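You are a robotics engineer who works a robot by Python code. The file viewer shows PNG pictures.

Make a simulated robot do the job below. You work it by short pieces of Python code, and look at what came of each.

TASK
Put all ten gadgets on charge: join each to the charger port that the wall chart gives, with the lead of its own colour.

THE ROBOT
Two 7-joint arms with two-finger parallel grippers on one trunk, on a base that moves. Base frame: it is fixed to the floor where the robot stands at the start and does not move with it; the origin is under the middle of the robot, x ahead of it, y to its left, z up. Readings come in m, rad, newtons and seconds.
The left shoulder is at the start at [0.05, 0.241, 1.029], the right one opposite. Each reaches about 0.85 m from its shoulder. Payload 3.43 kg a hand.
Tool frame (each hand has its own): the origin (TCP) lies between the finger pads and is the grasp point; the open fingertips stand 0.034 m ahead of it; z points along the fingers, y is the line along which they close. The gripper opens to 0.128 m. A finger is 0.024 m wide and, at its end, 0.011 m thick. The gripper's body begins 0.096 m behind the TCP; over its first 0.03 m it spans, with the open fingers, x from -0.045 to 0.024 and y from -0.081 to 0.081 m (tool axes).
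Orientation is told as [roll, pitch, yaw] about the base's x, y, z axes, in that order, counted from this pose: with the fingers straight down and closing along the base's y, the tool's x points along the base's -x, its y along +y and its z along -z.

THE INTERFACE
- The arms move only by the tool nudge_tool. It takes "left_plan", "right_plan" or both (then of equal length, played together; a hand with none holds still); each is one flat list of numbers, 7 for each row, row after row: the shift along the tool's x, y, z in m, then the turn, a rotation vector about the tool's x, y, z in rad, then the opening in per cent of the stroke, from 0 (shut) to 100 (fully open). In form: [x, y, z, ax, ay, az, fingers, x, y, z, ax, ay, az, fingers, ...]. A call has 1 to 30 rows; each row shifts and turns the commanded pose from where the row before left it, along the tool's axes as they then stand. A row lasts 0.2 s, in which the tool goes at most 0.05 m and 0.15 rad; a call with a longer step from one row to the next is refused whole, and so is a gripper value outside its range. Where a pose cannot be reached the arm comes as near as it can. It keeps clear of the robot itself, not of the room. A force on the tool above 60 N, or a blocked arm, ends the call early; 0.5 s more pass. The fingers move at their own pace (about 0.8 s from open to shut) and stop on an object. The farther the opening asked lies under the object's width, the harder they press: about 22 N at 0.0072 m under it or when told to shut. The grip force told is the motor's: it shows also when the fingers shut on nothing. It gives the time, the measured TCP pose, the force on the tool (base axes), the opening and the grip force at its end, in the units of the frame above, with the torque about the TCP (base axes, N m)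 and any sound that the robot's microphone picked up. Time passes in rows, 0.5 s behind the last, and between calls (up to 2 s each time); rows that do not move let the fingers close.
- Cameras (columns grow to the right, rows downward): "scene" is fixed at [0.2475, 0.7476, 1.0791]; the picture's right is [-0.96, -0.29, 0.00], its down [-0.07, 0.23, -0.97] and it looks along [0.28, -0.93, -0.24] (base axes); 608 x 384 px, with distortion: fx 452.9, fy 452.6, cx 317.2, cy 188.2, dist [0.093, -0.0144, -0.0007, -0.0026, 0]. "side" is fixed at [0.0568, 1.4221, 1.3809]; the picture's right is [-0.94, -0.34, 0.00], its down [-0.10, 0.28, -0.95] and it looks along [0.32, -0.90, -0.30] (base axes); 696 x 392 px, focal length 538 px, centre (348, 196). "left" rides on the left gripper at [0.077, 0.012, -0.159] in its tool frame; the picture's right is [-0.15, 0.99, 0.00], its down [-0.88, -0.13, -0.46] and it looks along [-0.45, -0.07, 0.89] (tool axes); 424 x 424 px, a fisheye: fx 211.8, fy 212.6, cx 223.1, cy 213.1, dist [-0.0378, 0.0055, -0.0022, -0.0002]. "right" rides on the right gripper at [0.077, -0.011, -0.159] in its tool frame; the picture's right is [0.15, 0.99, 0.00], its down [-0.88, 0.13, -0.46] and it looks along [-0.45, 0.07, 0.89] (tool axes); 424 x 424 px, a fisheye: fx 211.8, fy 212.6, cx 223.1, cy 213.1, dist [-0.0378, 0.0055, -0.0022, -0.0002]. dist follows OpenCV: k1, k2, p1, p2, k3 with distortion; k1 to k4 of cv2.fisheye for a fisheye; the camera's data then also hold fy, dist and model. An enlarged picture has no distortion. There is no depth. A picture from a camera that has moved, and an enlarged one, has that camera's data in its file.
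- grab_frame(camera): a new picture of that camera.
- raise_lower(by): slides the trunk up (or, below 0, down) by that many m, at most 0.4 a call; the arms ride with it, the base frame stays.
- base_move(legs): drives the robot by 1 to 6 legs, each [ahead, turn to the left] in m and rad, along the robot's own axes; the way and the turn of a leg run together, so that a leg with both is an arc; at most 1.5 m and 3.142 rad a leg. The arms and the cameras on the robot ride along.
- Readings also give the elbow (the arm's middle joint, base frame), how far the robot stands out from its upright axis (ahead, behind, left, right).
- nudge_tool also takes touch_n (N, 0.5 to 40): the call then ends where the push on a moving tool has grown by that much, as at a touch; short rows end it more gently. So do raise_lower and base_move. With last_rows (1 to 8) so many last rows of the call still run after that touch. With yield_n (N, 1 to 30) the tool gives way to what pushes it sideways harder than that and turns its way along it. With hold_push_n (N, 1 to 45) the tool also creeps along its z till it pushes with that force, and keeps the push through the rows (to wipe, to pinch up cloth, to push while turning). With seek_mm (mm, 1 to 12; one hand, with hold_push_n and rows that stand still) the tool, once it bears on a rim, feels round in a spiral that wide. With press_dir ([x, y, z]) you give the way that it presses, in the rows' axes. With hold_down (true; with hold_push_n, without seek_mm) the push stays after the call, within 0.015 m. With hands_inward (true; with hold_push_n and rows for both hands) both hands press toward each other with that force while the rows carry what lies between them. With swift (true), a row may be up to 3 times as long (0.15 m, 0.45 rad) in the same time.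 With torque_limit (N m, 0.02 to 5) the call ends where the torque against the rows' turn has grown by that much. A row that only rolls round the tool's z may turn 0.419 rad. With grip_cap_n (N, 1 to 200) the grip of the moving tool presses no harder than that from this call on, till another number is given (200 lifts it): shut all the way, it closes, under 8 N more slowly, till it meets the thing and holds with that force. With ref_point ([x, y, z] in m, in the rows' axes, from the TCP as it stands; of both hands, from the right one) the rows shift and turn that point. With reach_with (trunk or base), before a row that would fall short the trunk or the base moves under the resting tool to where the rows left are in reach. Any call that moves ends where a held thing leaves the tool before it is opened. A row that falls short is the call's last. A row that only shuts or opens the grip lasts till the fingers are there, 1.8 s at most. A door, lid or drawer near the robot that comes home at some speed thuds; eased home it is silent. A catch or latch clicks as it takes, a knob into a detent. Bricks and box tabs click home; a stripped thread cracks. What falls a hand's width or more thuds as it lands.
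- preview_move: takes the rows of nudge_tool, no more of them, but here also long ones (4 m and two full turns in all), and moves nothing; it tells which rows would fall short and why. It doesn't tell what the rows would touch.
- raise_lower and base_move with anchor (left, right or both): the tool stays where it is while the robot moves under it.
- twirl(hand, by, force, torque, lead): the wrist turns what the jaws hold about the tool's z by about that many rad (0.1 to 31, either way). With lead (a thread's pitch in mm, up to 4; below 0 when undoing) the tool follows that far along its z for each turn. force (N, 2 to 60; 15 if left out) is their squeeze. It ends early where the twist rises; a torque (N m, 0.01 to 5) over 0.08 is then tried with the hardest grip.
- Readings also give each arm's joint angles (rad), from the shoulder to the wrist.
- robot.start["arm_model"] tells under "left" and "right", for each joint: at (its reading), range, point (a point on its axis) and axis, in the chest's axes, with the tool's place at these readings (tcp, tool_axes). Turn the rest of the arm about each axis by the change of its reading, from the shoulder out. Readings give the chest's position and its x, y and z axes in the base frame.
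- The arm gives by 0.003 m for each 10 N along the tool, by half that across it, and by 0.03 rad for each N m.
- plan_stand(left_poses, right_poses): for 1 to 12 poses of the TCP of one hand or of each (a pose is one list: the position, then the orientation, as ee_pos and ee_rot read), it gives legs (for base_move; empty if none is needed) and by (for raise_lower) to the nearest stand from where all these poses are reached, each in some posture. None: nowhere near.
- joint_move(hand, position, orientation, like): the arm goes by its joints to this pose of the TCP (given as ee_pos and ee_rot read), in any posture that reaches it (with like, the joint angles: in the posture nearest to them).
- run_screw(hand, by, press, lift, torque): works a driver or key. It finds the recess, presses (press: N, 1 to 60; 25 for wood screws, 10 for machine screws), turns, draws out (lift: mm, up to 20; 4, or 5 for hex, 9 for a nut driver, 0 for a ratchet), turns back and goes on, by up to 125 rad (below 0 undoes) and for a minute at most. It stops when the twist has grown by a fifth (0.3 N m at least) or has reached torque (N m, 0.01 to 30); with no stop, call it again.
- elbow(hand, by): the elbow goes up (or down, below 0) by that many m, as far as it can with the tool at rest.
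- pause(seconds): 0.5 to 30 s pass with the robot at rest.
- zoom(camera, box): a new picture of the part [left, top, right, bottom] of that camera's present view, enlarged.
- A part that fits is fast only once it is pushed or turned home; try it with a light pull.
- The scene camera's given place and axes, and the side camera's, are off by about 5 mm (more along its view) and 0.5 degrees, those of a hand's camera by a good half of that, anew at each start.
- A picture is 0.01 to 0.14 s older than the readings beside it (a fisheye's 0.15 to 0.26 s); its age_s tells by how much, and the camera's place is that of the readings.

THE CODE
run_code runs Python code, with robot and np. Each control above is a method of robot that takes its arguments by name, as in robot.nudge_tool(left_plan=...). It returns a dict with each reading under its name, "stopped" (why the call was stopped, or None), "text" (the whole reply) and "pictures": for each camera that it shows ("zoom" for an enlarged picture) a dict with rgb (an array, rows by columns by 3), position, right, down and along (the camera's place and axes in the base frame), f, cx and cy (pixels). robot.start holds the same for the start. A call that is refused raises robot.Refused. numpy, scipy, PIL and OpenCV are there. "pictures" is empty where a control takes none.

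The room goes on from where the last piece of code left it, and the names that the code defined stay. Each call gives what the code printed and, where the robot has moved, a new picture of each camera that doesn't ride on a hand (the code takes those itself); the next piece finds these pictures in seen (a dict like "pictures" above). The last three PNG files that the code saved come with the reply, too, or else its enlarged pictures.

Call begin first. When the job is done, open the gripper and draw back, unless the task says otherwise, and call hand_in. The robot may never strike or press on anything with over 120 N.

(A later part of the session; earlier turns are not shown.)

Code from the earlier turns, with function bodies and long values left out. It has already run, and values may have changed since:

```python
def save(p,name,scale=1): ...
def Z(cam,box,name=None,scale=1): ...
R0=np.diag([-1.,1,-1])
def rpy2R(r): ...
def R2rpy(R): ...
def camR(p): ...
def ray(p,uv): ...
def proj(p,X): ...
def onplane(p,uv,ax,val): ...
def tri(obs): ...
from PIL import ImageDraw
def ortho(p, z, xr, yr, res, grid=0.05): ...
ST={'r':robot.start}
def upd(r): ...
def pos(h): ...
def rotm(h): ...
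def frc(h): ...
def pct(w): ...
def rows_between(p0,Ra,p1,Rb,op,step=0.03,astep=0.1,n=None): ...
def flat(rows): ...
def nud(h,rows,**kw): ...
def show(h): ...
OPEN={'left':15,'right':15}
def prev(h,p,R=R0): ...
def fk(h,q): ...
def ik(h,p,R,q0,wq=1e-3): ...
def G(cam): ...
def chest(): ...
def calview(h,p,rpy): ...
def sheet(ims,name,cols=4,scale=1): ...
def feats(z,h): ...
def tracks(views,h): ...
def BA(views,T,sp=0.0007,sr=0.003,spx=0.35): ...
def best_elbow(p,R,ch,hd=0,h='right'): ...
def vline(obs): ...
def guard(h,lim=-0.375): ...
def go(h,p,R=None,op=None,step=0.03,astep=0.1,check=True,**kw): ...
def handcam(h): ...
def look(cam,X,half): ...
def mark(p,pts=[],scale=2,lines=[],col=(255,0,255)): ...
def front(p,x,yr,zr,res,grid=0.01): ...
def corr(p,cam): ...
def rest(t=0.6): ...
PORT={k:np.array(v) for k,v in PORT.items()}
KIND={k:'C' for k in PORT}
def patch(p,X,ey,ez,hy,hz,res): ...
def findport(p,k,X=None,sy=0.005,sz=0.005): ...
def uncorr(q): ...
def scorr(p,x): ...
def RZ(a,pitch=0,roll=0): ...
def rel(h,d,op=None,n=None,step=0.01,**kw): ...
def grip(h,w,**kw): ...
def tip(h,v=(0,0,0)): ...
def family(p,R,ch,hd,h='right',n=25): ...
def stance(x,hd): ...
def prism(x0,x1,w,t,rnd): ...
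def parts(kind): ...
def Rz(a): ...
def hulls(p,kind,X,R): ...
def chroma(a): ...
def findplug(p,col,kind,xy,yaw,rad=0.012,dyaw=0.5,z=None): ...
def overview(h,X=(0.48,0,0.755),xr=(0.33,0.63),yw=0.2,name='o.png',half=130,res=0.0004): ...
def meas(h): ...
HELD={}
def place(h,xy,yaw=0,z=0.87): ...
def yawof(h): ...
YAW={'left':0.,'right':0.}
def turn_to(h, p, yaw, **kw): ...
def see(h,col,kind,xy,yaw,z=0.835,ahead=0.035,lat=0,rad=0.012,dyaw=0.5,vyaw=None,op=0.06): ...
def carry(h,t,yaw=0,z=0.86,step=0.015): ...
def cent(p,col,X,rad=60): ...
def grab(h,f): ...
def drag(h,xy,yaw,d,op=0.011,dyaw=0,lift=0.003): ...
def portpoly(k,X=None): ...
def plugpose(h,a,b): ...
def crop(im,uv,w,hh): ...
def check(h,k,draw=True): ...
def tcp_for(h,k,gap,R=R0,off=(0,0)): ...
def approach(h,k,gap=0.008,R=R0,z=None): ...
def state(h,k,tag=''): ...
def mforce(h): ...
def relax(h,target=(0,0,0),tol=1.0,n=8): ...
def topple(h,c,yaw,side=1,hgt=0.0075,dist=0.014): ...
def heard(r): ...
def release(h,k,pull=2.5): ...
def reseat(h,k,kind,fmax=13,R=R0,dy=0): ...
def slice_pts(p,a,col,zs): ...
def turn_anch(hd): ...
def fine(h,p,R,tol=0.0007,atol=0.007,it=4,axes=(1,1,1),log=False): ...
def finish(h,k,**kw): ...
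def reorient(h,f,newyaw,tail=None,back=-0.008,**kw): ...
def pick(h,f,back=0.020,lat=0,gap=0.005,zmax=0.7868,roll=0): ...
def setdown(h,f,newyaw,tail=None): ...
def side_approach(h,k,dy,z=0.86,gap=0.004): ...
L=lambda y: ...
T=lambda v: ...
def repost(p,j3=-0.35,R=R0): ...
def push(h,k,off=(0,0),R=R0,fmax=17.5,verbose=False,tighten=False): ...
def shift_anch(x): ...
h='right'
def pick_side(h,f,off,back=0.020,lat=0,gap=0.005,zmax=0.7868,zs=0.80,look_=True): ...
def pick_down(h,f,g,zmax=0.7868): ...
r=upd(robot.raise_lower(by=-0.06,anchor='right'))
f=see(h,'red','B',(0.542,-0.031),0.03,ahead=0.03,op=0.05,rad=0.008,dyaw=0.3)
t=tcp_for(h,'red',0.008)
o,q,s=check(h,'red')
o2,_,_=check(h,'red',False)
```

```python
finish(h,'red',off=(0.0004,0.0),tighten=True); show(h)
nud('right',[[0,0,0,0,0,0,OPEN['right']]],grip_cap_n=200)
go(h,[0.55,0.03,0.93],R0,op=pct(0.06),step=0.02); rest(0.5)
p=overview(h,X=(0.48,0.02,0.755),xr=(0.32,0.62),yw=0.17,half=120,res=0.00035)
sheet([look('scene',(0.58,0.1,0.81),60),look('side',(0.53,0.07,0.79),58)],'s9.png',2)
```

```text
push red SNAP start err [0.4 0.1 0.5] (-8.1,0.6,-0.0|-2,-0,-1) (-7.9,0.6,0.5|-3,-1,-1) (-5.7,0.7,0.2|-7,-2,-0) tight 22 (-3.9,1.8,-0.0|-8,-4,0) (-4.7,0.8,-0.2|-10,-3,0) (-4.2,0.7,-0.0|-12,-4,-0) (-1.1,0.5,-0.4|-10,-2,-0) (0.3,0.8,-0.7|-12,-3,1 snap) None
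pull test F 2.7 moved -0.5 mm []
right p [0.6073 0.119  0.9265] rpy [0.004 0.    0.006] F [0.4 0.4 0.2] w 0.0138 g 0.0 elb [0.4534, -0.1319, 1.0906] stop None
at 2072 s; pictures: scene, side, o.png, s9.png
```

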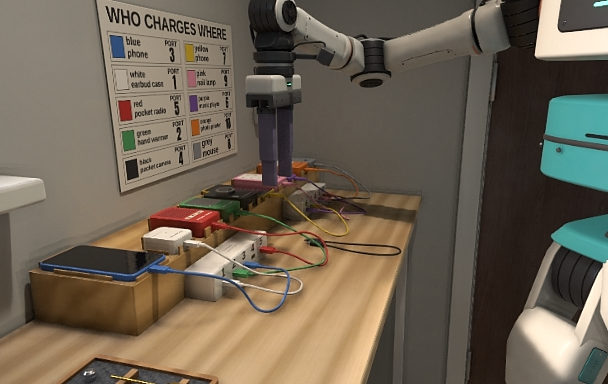

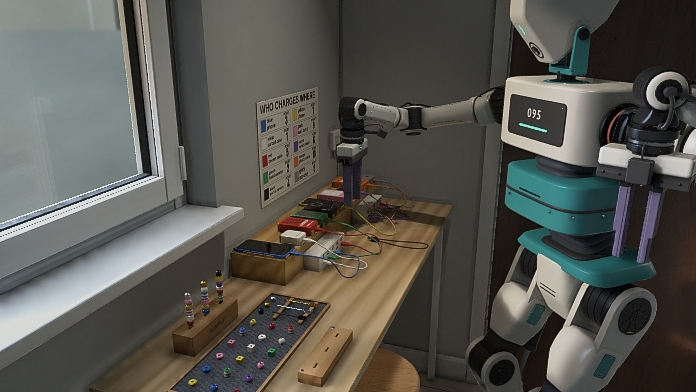

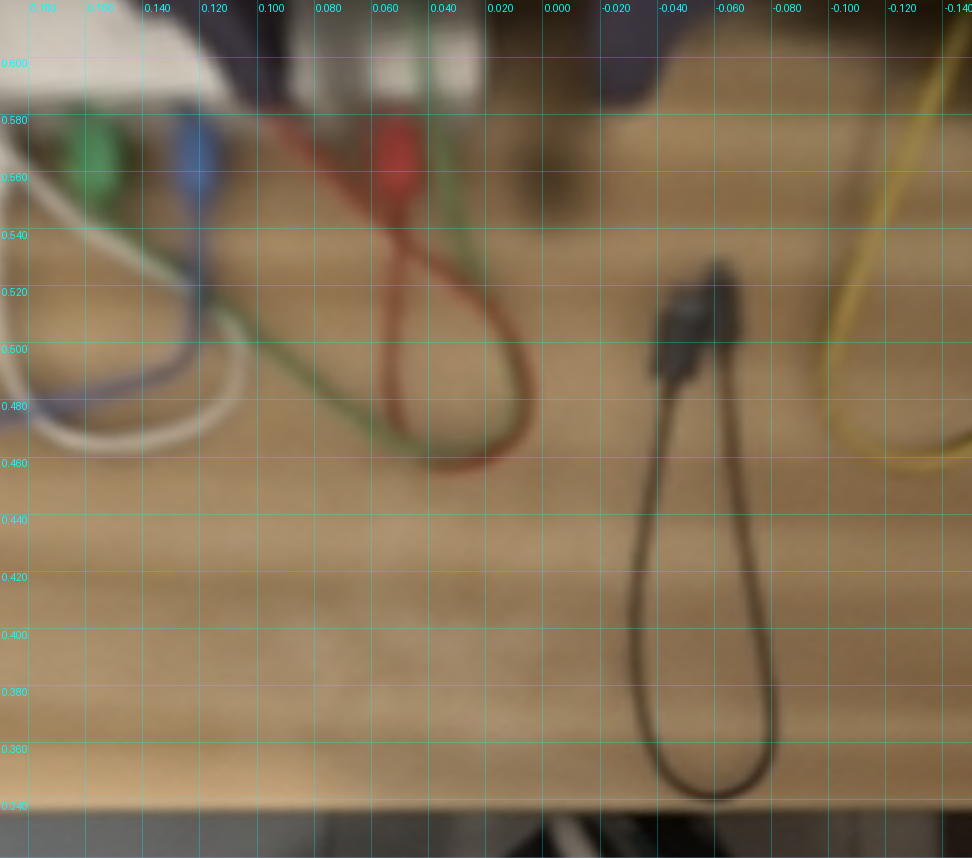

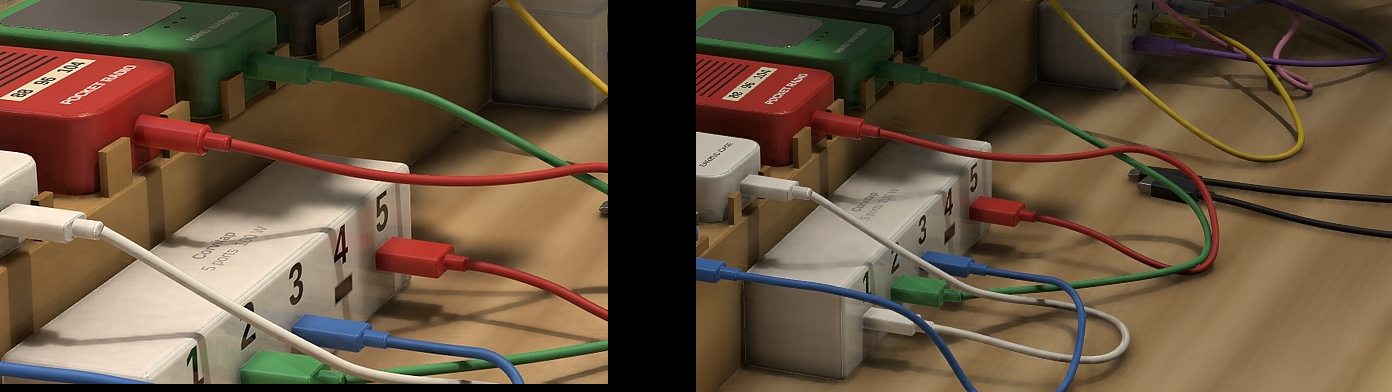

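```python
f=see(h,'black','A',(0.499,-0.046),-0.2,ahead=0.03,op=0.05,rad=0.006,dyaw=0.25)
i0=f['im']
c=f['X']+Rz(f['yaw'])@[-0.014,0.003,0]; R=RZ(f['yaw']); YAW[h]=f['yaw']
go(h,[c[0],c[1],0.83],R,op=0); grip(h,0)
go(h,[c[0],c[1],0.803],R,step=0.01); a,e=fine(h,[c[0],c[1],0.801],R,tol=0.001,atol=0.02,it=2)
r=rel(h,[0,0,0.788-a[2]],step=0.001,touch_n=2.0); show(h)
r=rel(h,[-0.002,0.024,0],step=0.003); show(h)
rel(h,[0,0,0.02],step=0.005); rel(h,[0,0,0.04],step=0.02)
f=see(h,'black','A',(0.497,-0.03),-0.2,ahead=0.03,op=0.04,rad=0.016,dyaw=0.5)
sheet([i0,f['im'],f['p']],'s10.png',3)
```

```text
see black A [ 0.51   -0.0463  0.7543] yaw -0.18 s 0.75
right p [ 0.4961 -0.0428  0.7921] rpy [ 0.    -0.001 -0.182] F [-0.1 -0.6  1.5] w 0.0 g 17.4 elb [0.4006, -0.3174, 1.0856] stop stopped in row 14 (right hand): the force on the tool changed by as much as was asked; the commanded pose now lies on the row's line, as far along as the tool got
right p [ 0.495  -0.018   0.7913] rpy [ 0.    -0.001 -0.182] F [0.3 0.  0.4] w 0.0 g 17.4 elb [0.4093, -0.3007, 1.0708] stop None
see black A [ 0.5107 -0.0457  0.7543] yaw -0.14 s 0.79
at 2088 s; pictures: scene, side, s10.png
```

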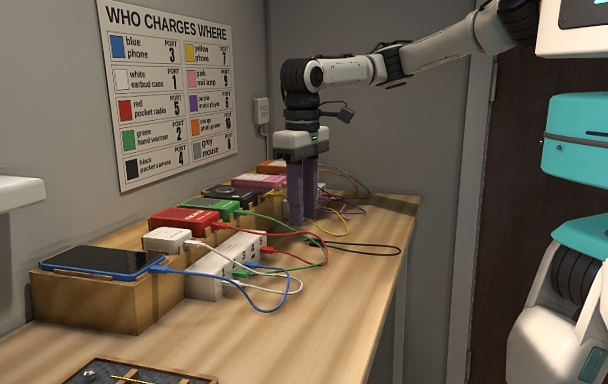

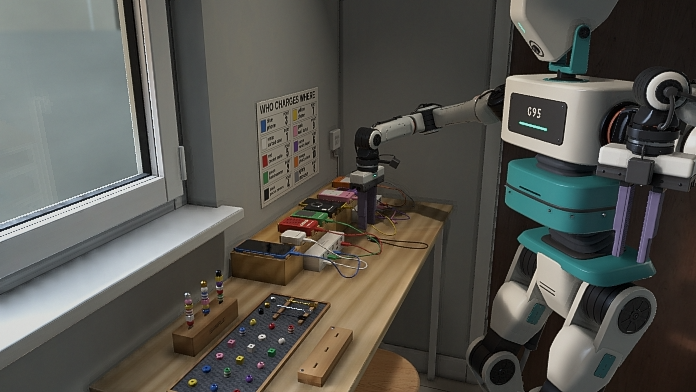

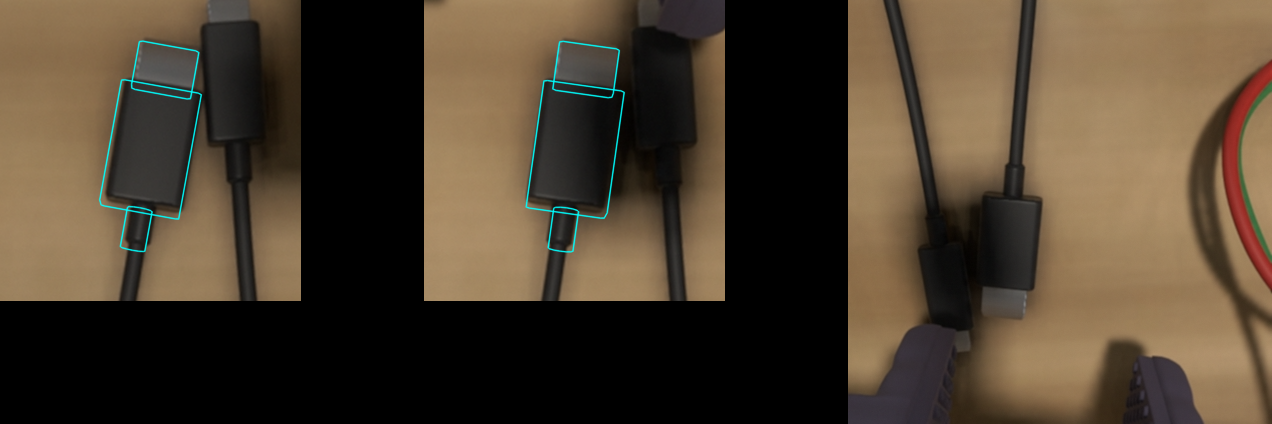

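```python
c=f['X']+Rz(f['yaw'])@[-0.0378,0,0]; print(c)
drag(h,(c[0],c[1]),f['yaw'],(0.0,0.02),op=0.0095,dyaw=0.2,lift=0.002)
f=see(h,'black','A',(0.498,-0.022),0.0,ahead=0.03,op=0.04,rad=0.016,dyaw=0.6)
sheet([f['im'],f['p'],look(h,(0.48,-0.03,0.755),100)],'s11.png',3)
```

```text
[ 0.4733 -0.0404  0.7543]
drag down [ 0.4715 -0.0398  0.7836]
w 0.0041
see black A [ 0.5114 -0.018   0.7543] yaw 0.07 s 0.82
at 2103 s; pictures: scene, side, s11.png
```

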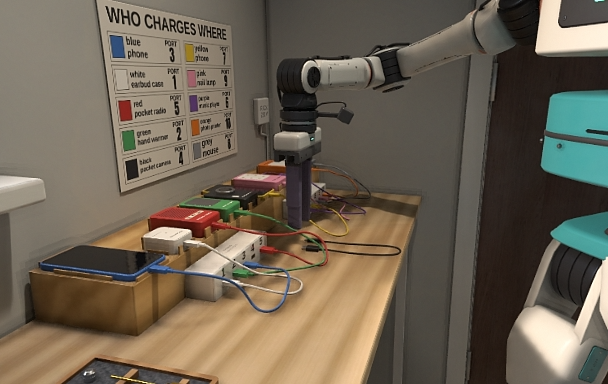

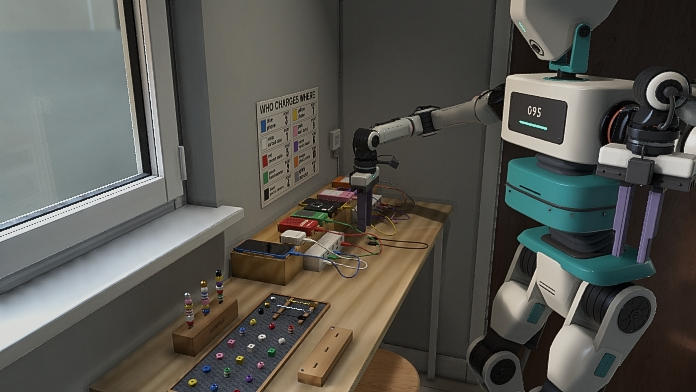

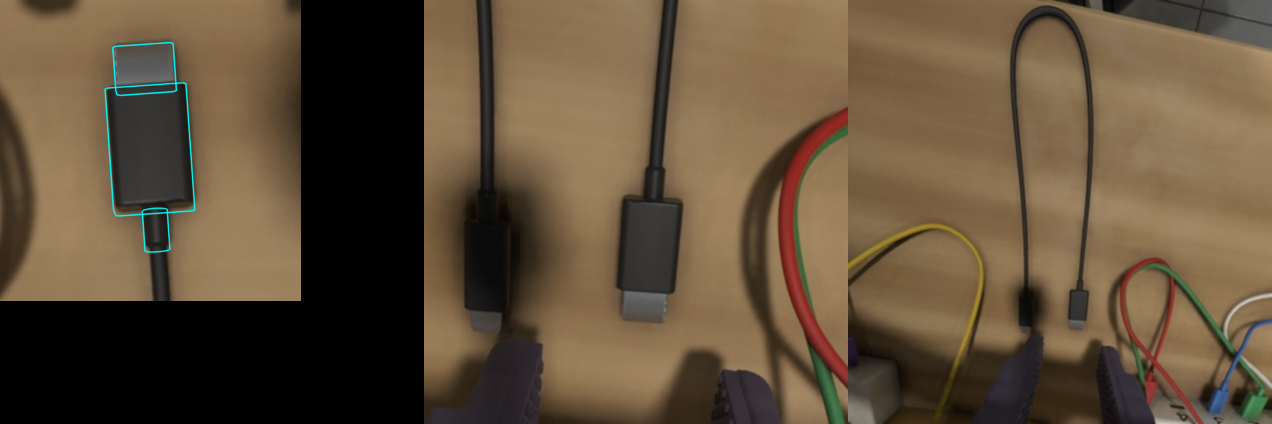

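```python
pick(h,f,back=0.019); show(h)
go(h,[0.495,-0.022,0.89],R0,step=0.012); YAW[h]=0
go(h,[0.51,0.05,0.895],R0,step=0.012)
go(h,[0.52,0.098,0.87],R0,step=0.012); rest(0.5); show(h)
sheet([look('scene',(0.50,0.05,0.79),85),look(h,(0.49,0.05,0.77),110)],'s12.png',2)
```

```text
down [ 0.4929 -0.02    0.7839] err [ 0.0004 -0.0007] touch
grip w 0.015 o [-0.0186  0.      0.03  ]
right p [ 0.4938 -0.0213  0.7958] rpy [-0.001  0.002  0.076] F [ 1.  -0.3 -0.2] w 0.015 g 22.6 elb [0.4036, -0.3092, 1.0743] stop None
right p [0.5195 0.096  0.8699] rpy [ 0.003 -0.002  0.008] F [-0.1  0.4 -0.5] w 0.015 g 21.8 elb [0.4419, -0.1935, 1.0603] stop None
at 2116 s; pictures: scene, side, s12.png
```

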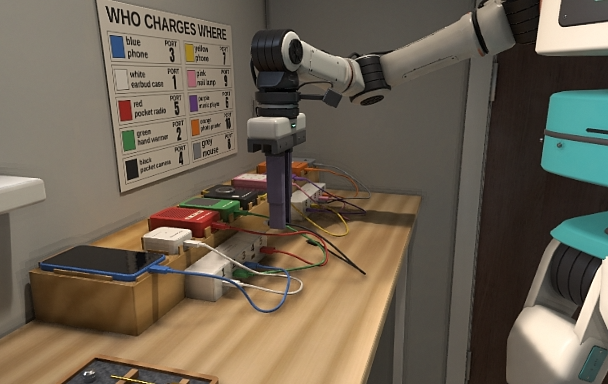

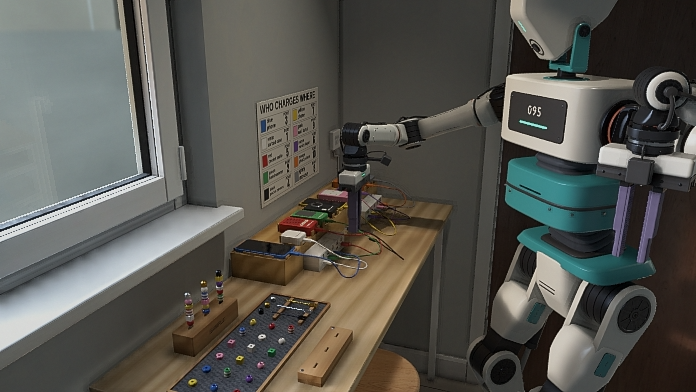

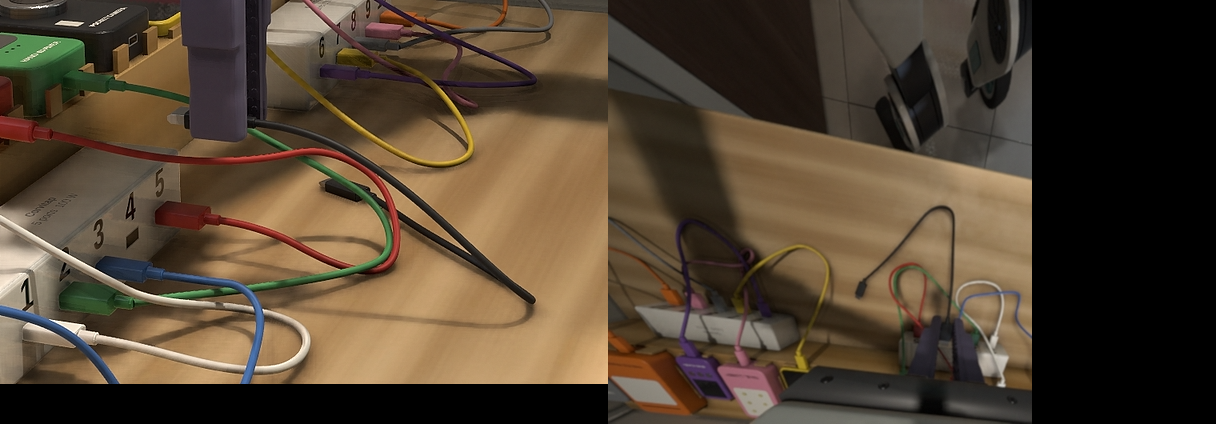

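```python
t=tcp_for(h,4,0.004); print(t)
go(h,[0.522,0.091,0.815],R0,step=0.006); i1=look('scene',(0.54,0.08,0.79),60)
go(h,[t[0]-0.003,t[1]+0.001,0.811],R0,step=0.004)
go(h,t,R0,step=0.004); fine(h,t,R0,tol=0.0007); show(h)
o,q,s=check(h,4); o2,_,_=check(h,4,False); sheet(o+o2,'c.png',2)
sheet([i1,s,look(h,(0.52,0.06,0.78),90)],'s13.png',3)
```

```text
[0.5424 0.0851 0.801 ]
right p [0.5432 0.0853 0.8014] rpy [ 0.002 -0.001 -0.003] F [-0.3 -0.4 -0.2] w 0.015 g 21.8 elb [0.4316, -0.1962, 1.0417] stop None
shoulder-port mm [-12.4   0.3   0.6]
shoulder-port mm [-12.4   0.3   0.6]
at 2123 s; pictures: scene, side, c.png, s13.png
```

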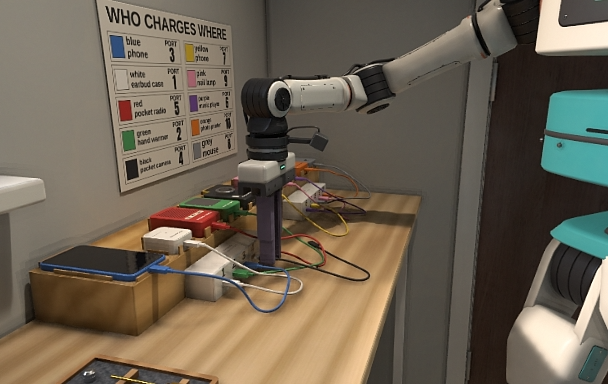

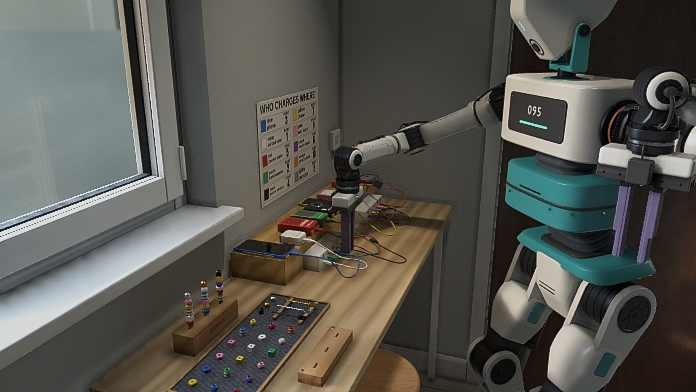

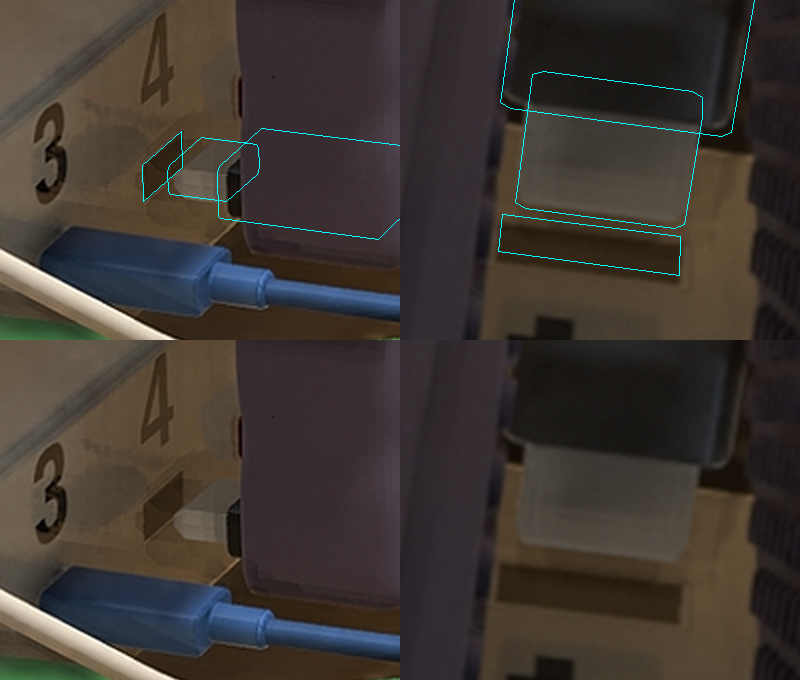

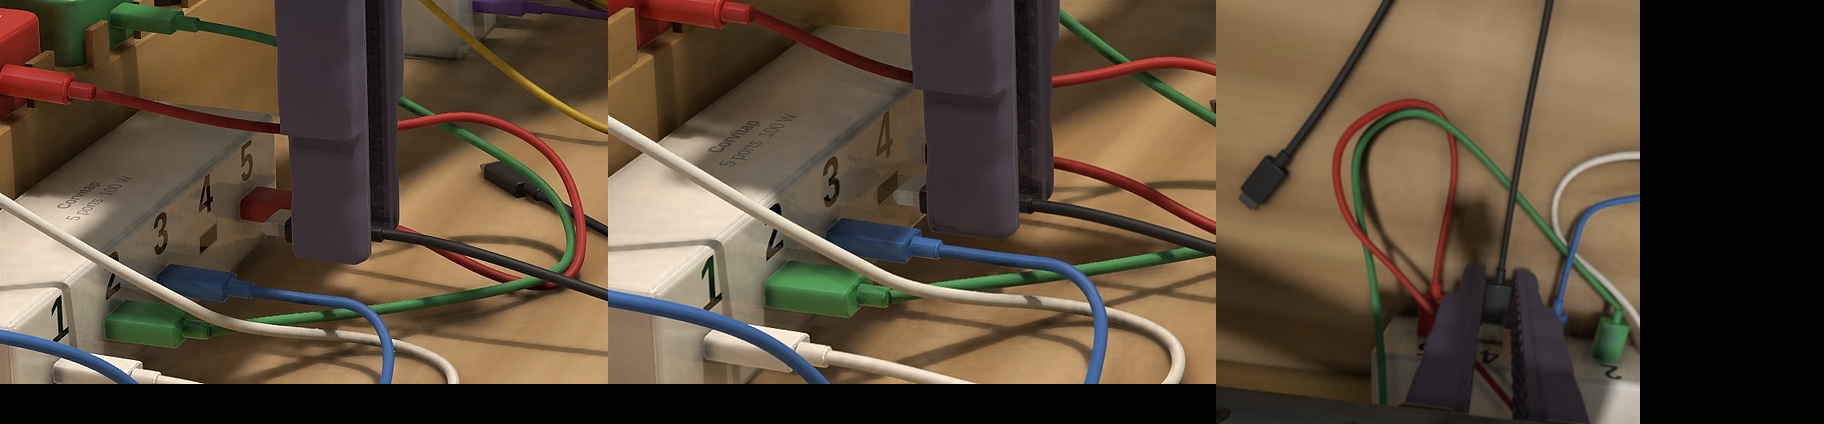

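```python
HELD[h]['o'][0]=-0.018
finish(h,4); show(h)
go(h,[0.54,0.0,0.91],R0,op=pct(0.06),step=0.02); rest(0.5)
p=overview(h,X=(0.48,0.02,0.755),xr=(0.34,0.62),yw=0.16,half=115,res=0.00035)
sheet([look('scene',(0.52,0.03,0.78),65),look(h,(0.495,-0.04,0.755),40),look('side',(0.50,-0.02,0.76),58)],'s14.png',3)
```

```text
push 4 SNAP start err [ 0.4 -0.3 -0.6] (-8.5,-0.6,-0.2|-1,-1,-0) (-9.5,-0.4,0.2|-1,1,-2) (-8.3,0.3,0.4|-2,-1,-0) (-6.7,0.2,0.0|-5,-0,-1) (-6.5,-0.1,0.3|-7,-1,1) (-5.6,0.8,-0.0|-10,-1,0) (-5.0,0.5,0.9|-13,-2,1) (0.8,0.2,-0.4|-10,-2,1 snap) None
pull test F 3.2 moved 0.6 mm []
right p [0.548  0.0828 0.8627] rpy [ 0.002  0.002 -0.001] F [-0.3  0.4  0.5] w 0.0201 g 0.1 elb [0.4417, -0.1979, 1.0585] stop None
at 2142 s; pictures: scene, side, o.png
```

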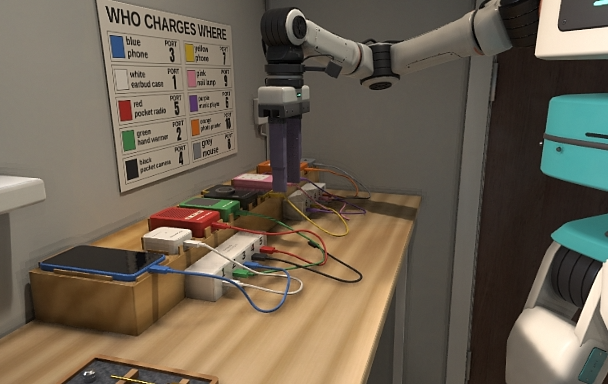

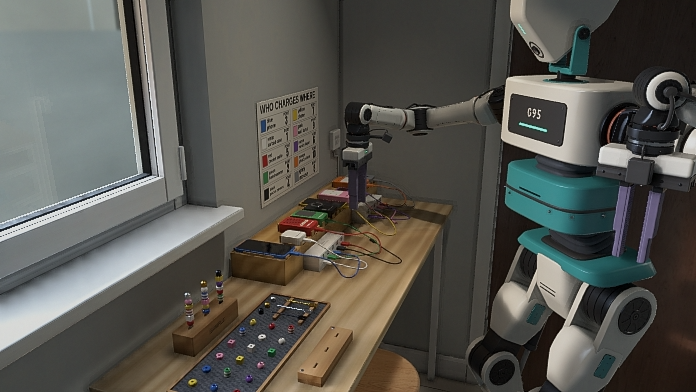

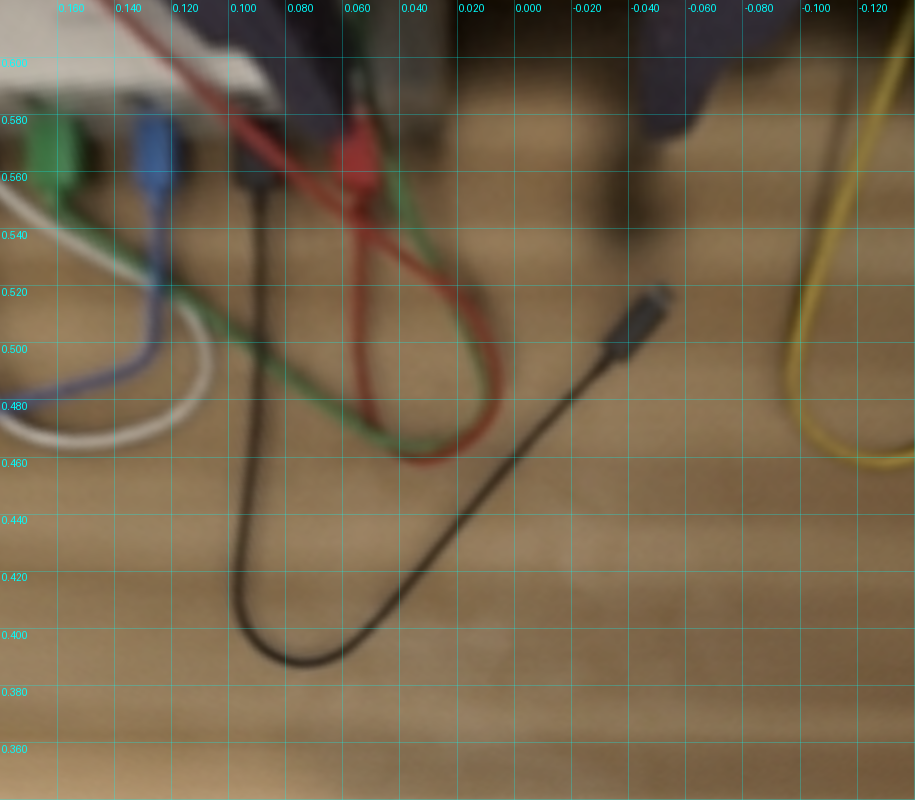

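```python
f=see(h,'black','C',(0.505,-0.042),-0.78,ahead=0.025,op=0.045,rad=0.008,dyaw=0.3)
sheet([f['im'],f['p'],look('scene',(0.505,-0.042,0.755),51),look('side',(0.505,-0.042,0.755),58)],'s15.png',2); show(h)
```

```text
see black C [ 0.5146 -0.0483  0.7535] yaw -0.72 s 0.83
right p [ 0.5213 -0.0585  0.835 ] rpy [-0.002  0.003 -0.78 ] F [-0.3 -1.2 -0.7] w 0.045 g 0.1 elb [0.3982, -0.3335, 1.0946] stop None
at 2145 s; pictures: scene, side, s15.png
```

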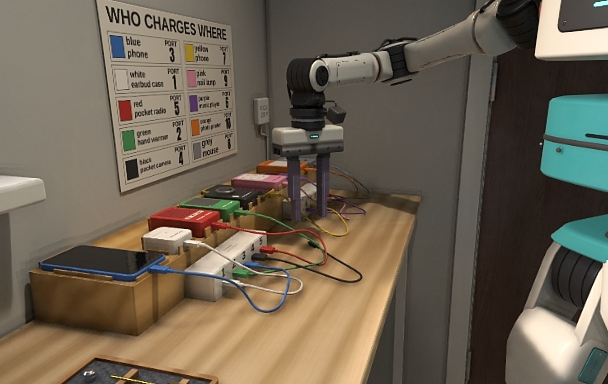

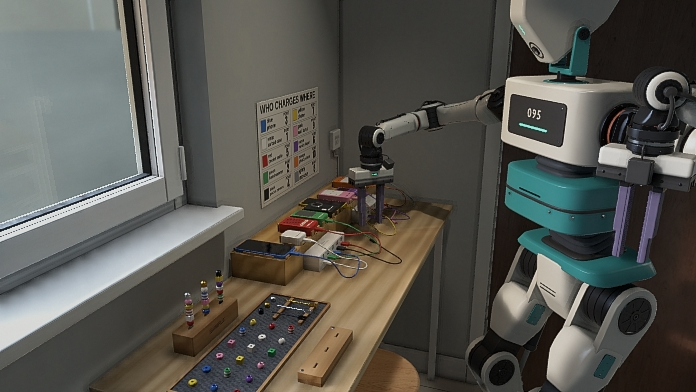

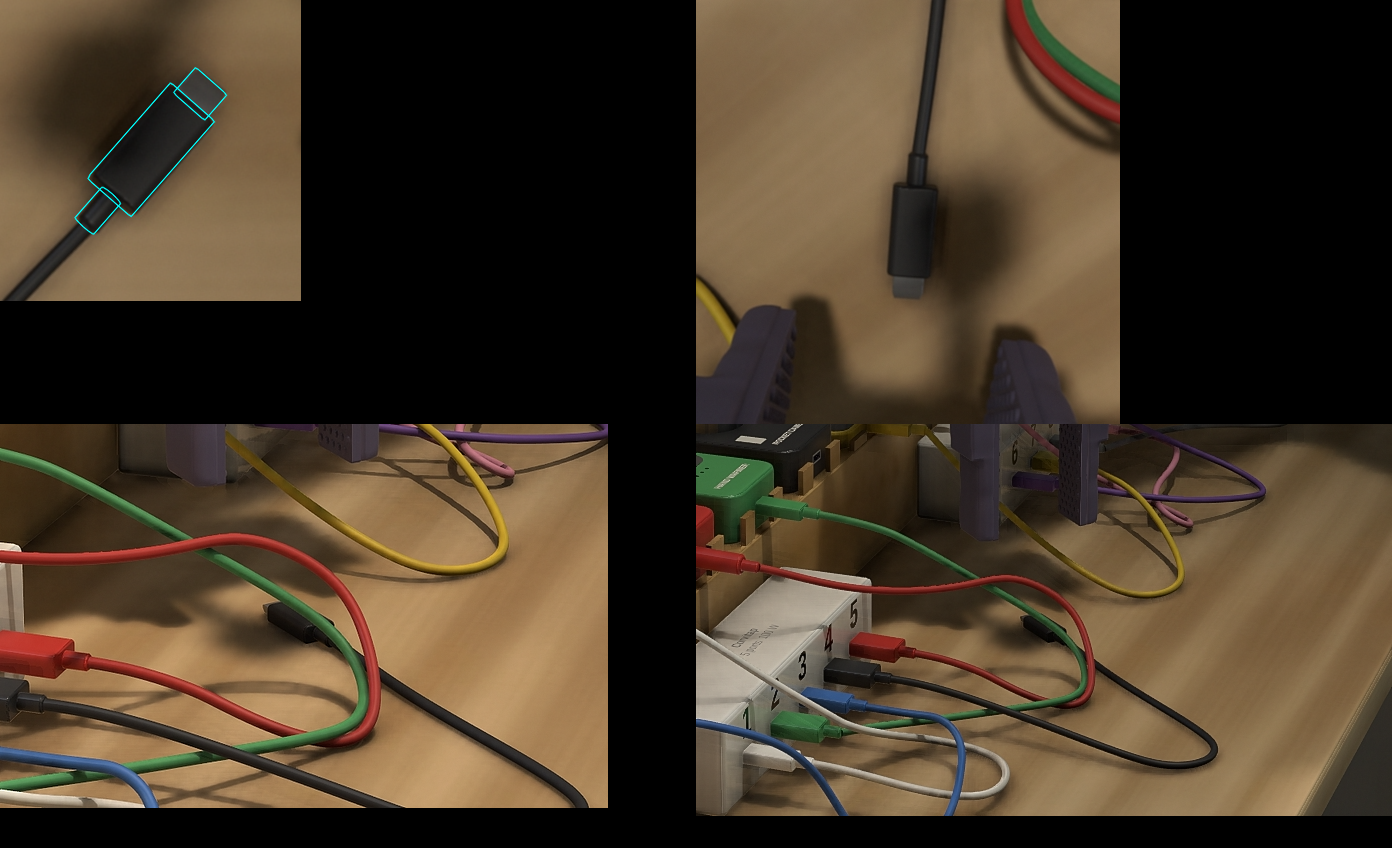

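```python
pick(h,f,back=0.020); show(h)
turn_to(h,[0.48,-0.03,0.90],-0.5,step=0.012)
turn_to(h,[0.49,-0.01,0.97],-0.2,step=0.012); i1=look('scene',(0.50,0.03,0.84),100)
turn_to(h,[0.555,-0.025,0.95],0,step=0.01); i2=look('scene',(0.50,0.03,0.84),100)
go(h,[0.585,-0.035,0.89],R0,step=0.008); rest(0.5); show(h)
sheet([i1,i2,look('scene',(0.50,0.03,0.82),90),look(h,(0.50,0.03,0.78),100)],'s16.png',2)
```

```text
down [ 0.4998 -0.037   0.7846] err [ 0.0002 -0.0018] touch
grip w 0.011 o [-0.0198  0.      0.0308]
right p [ 0.4984 -0.0358  0.7957] rpy [-0.005 -0.004 -0.717] F [0.  0.2 0.1] w 0.011 g 22.1 elb [0.4017, -0.317, 1.0703] stop None
right p [ 0.5845 -0.0339  0.8906] rpy [-0.001  0.003  0.004] F [0.1 0.  0.4] w 0.011 g 21.6 elb [0.4268, -0.2852, 1.0948] stop None
at 2162 s; pictures: scene, side, s16.png
```

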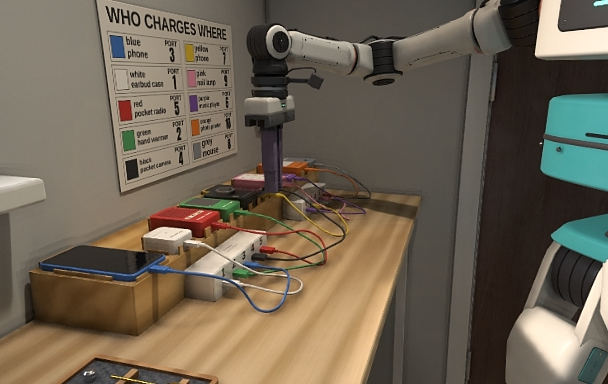

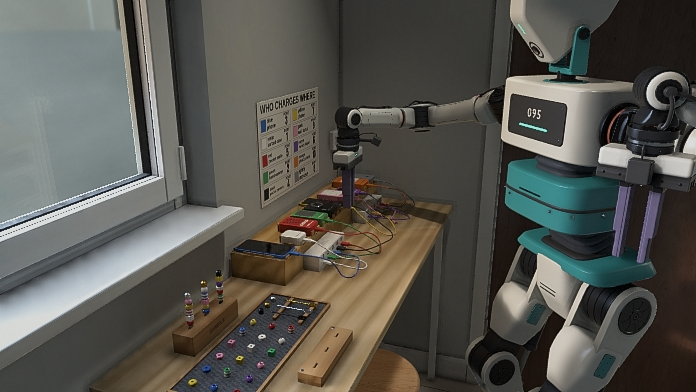

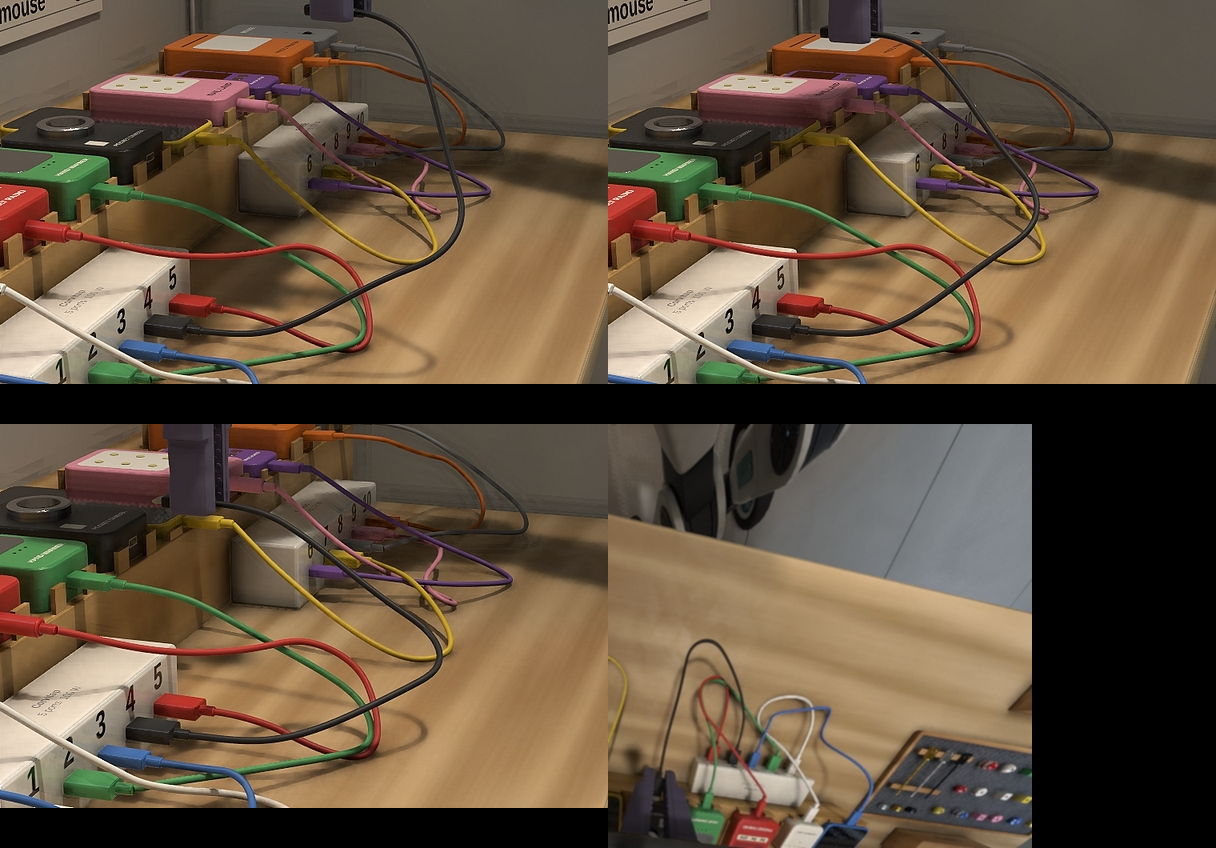

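```python
t=tcp_for(h,'black',0.008)
go(h,t+[-0.002,0,0.006],R0,step=0.006); go(h,t,R0,step=0.004); fine(h,t,R0,tol=0.0005,atol=0.005); show(h)
o,q,s=check(h,'black'); o2,_,_=check(h,'black',False); sheet(o+o2,'c.png',2)
```

```text
right p [ 0.5941 -0.0369  0.8622] rpy [-0.004  0.005  0.004] F [-1.4 -0.3 -0.1] w 0.011 g 22.5 elb [0.4257, -0.2833, 1.0883] stop None
shoulder-port mm [-14.7  -0.1  -0.5]
shoulder-port mm [-14.7  -0.1  -0.5]
at 2166 s; pictures: scene, side, c.png
```

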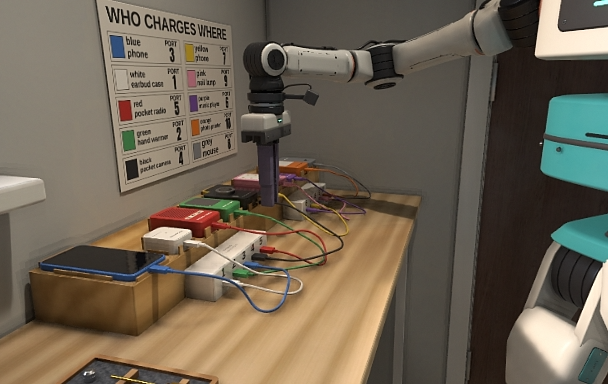

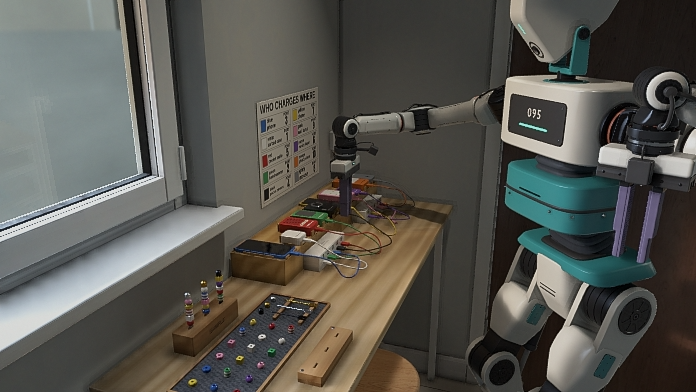

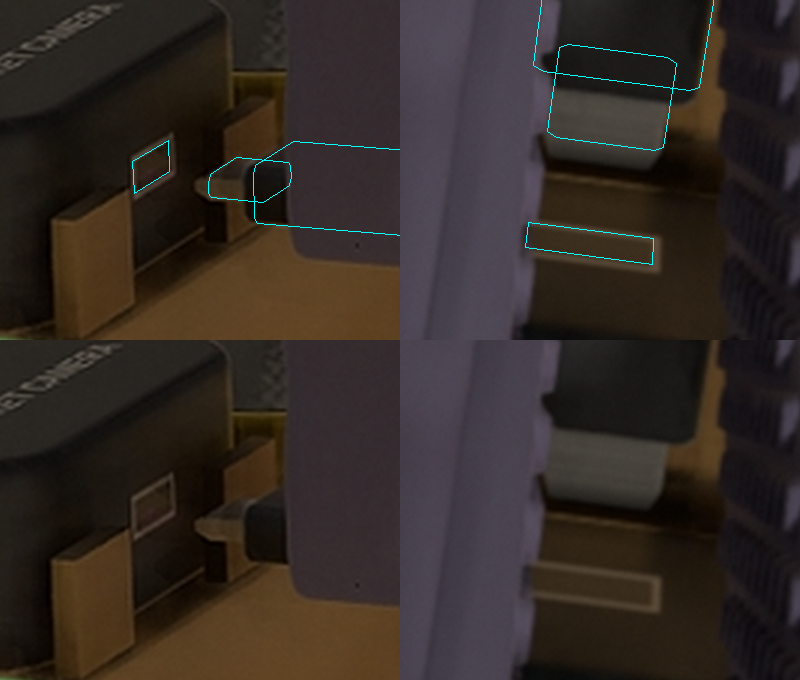

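```python
HELD[h]['o'][0]=-0.0213
finish(h,'black',off=(0.0003,0.0003)); show(h)
go(h,[0.58,-0.03,0.96],R0,op=pct(0.06),step=0.02); rest(0.5)
sheet([look('scene',(0.57,0.16,0.80),90),look('scene',(0.57,-0.02,0.80),65),look('scene',(0.57,-0.27,0.80),55),look('side',(0.57,0.0,0.80),90)],'s17.png',2)
```

```text
push black SNAP start err [ 0.2 -0.1 -0.1] (-6.5,0.1,1.4|-2,-0,-1) (-5.0,0.2,1.1|-4,-1,1) (-4.2,0.4,0.5|-8,-1,-0) (-3.1,-0.1,0.2|-8,-1,1) (-3.3,0.3,1.1|-10,-2,2) (-1.6,0.4,0.9|-12,-3,1) (0.4,0.6,1.2|-11,-1,0 snap) None
pull test F 2.4 moved -0.4 mm []
right p [ 0.6026 -0.0358  0.9273] rpy [-0.002  0.003  0.003] F [ 0.  -0.3  0.2] w 0.0161 g 0.1 elb [0.4325, -0.2765, 1.1033] stop None
at 2188 s; pictures: scene, side, s17.png
```

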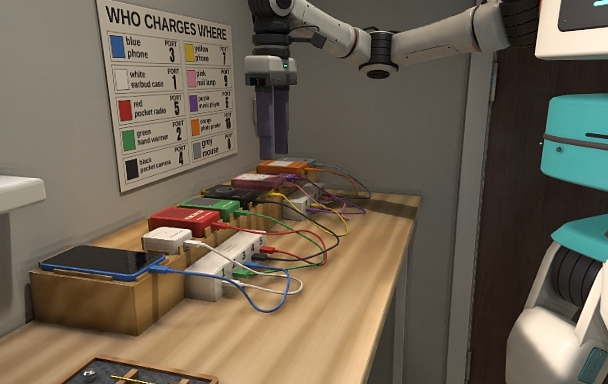

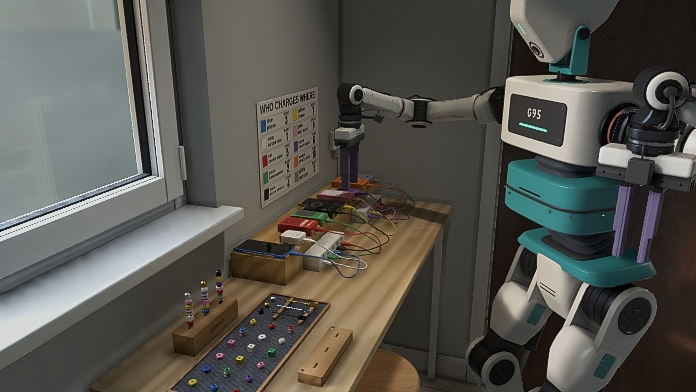

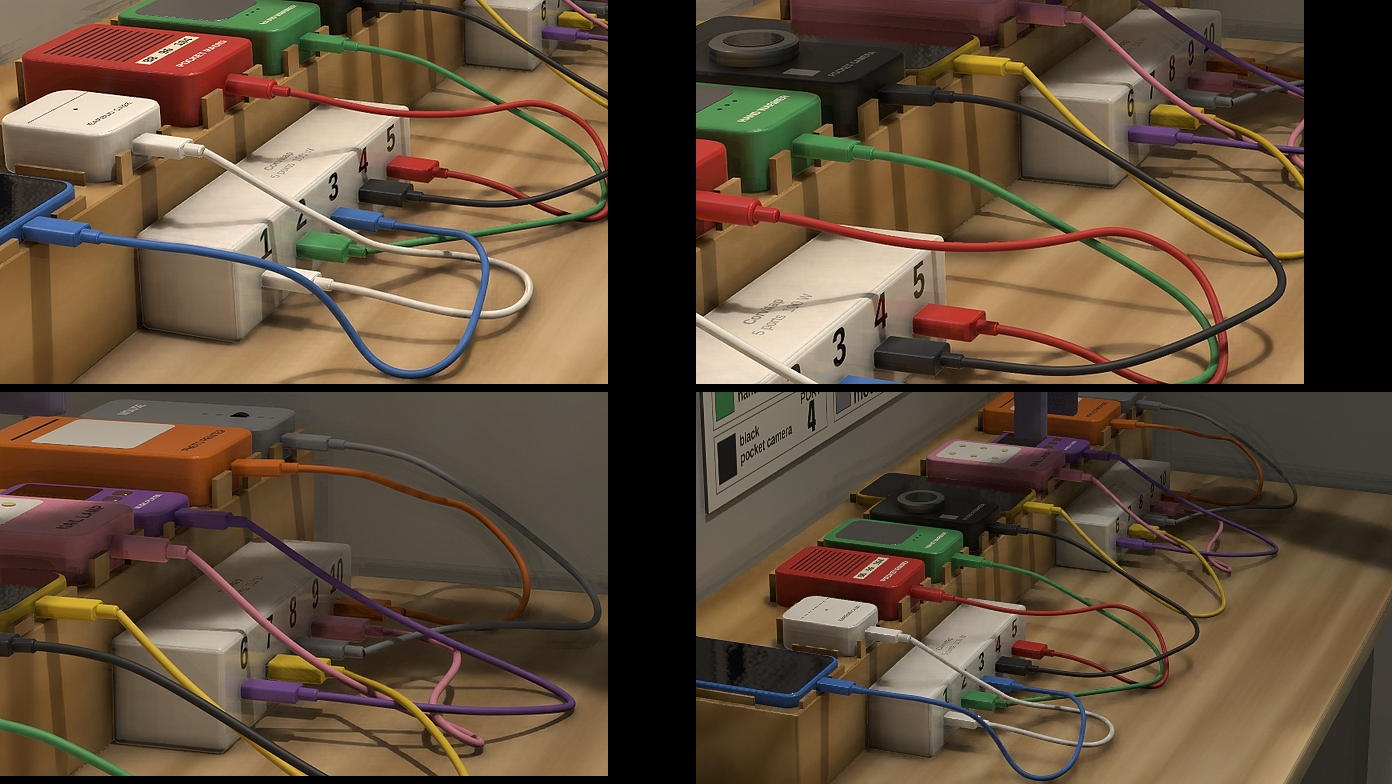

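```python
go(h,[0.47,-0.03,1.02],R0,op=100,step=0.025); rest(0.5); show(h)
ims=[]
for k in ['blue','white','red','green','black','yellow','pink','purple','orange','grey',1,2,3,4,5,6,7,8,9,10]:
    s=look('scene',PORT[k]-[0.008,0,0],51); sc=1.4 if PORT[k][1]>0.1 else (1.8 if PORT[k][1]>-0.15 else 2.3)
    kd=KIND[k]
    L=[hulls(s,kd,PORT[k],np.eye(3))[0]]
    im=crop(mark(s,[],sc,L,(0,255,255)),proj(s,PORT[k]-[0.010,0,0])*sc,300,170)
    ImageDraw.Draw(im).text((4,4),str(k),fill=(255,255,0)); ims.append(im)
sheet(ims,'all.png',5)
ch=robot.zoom(camera='scene',box=[60,0,300,200])['pictures']['zoom']; save(ch,'chart.png',1.6)
```

```text
right p [ 0.4708 -0.0275  1.0189] rpy [-0.001 -0.001  0.005] F [ 0.3 -0.7  0.8] w 0.128 g 0.0 elb [0.424, -0.3069, 1.1444] stop None
at 2190 s; pictures: scene, side, all.png, chart.png
```

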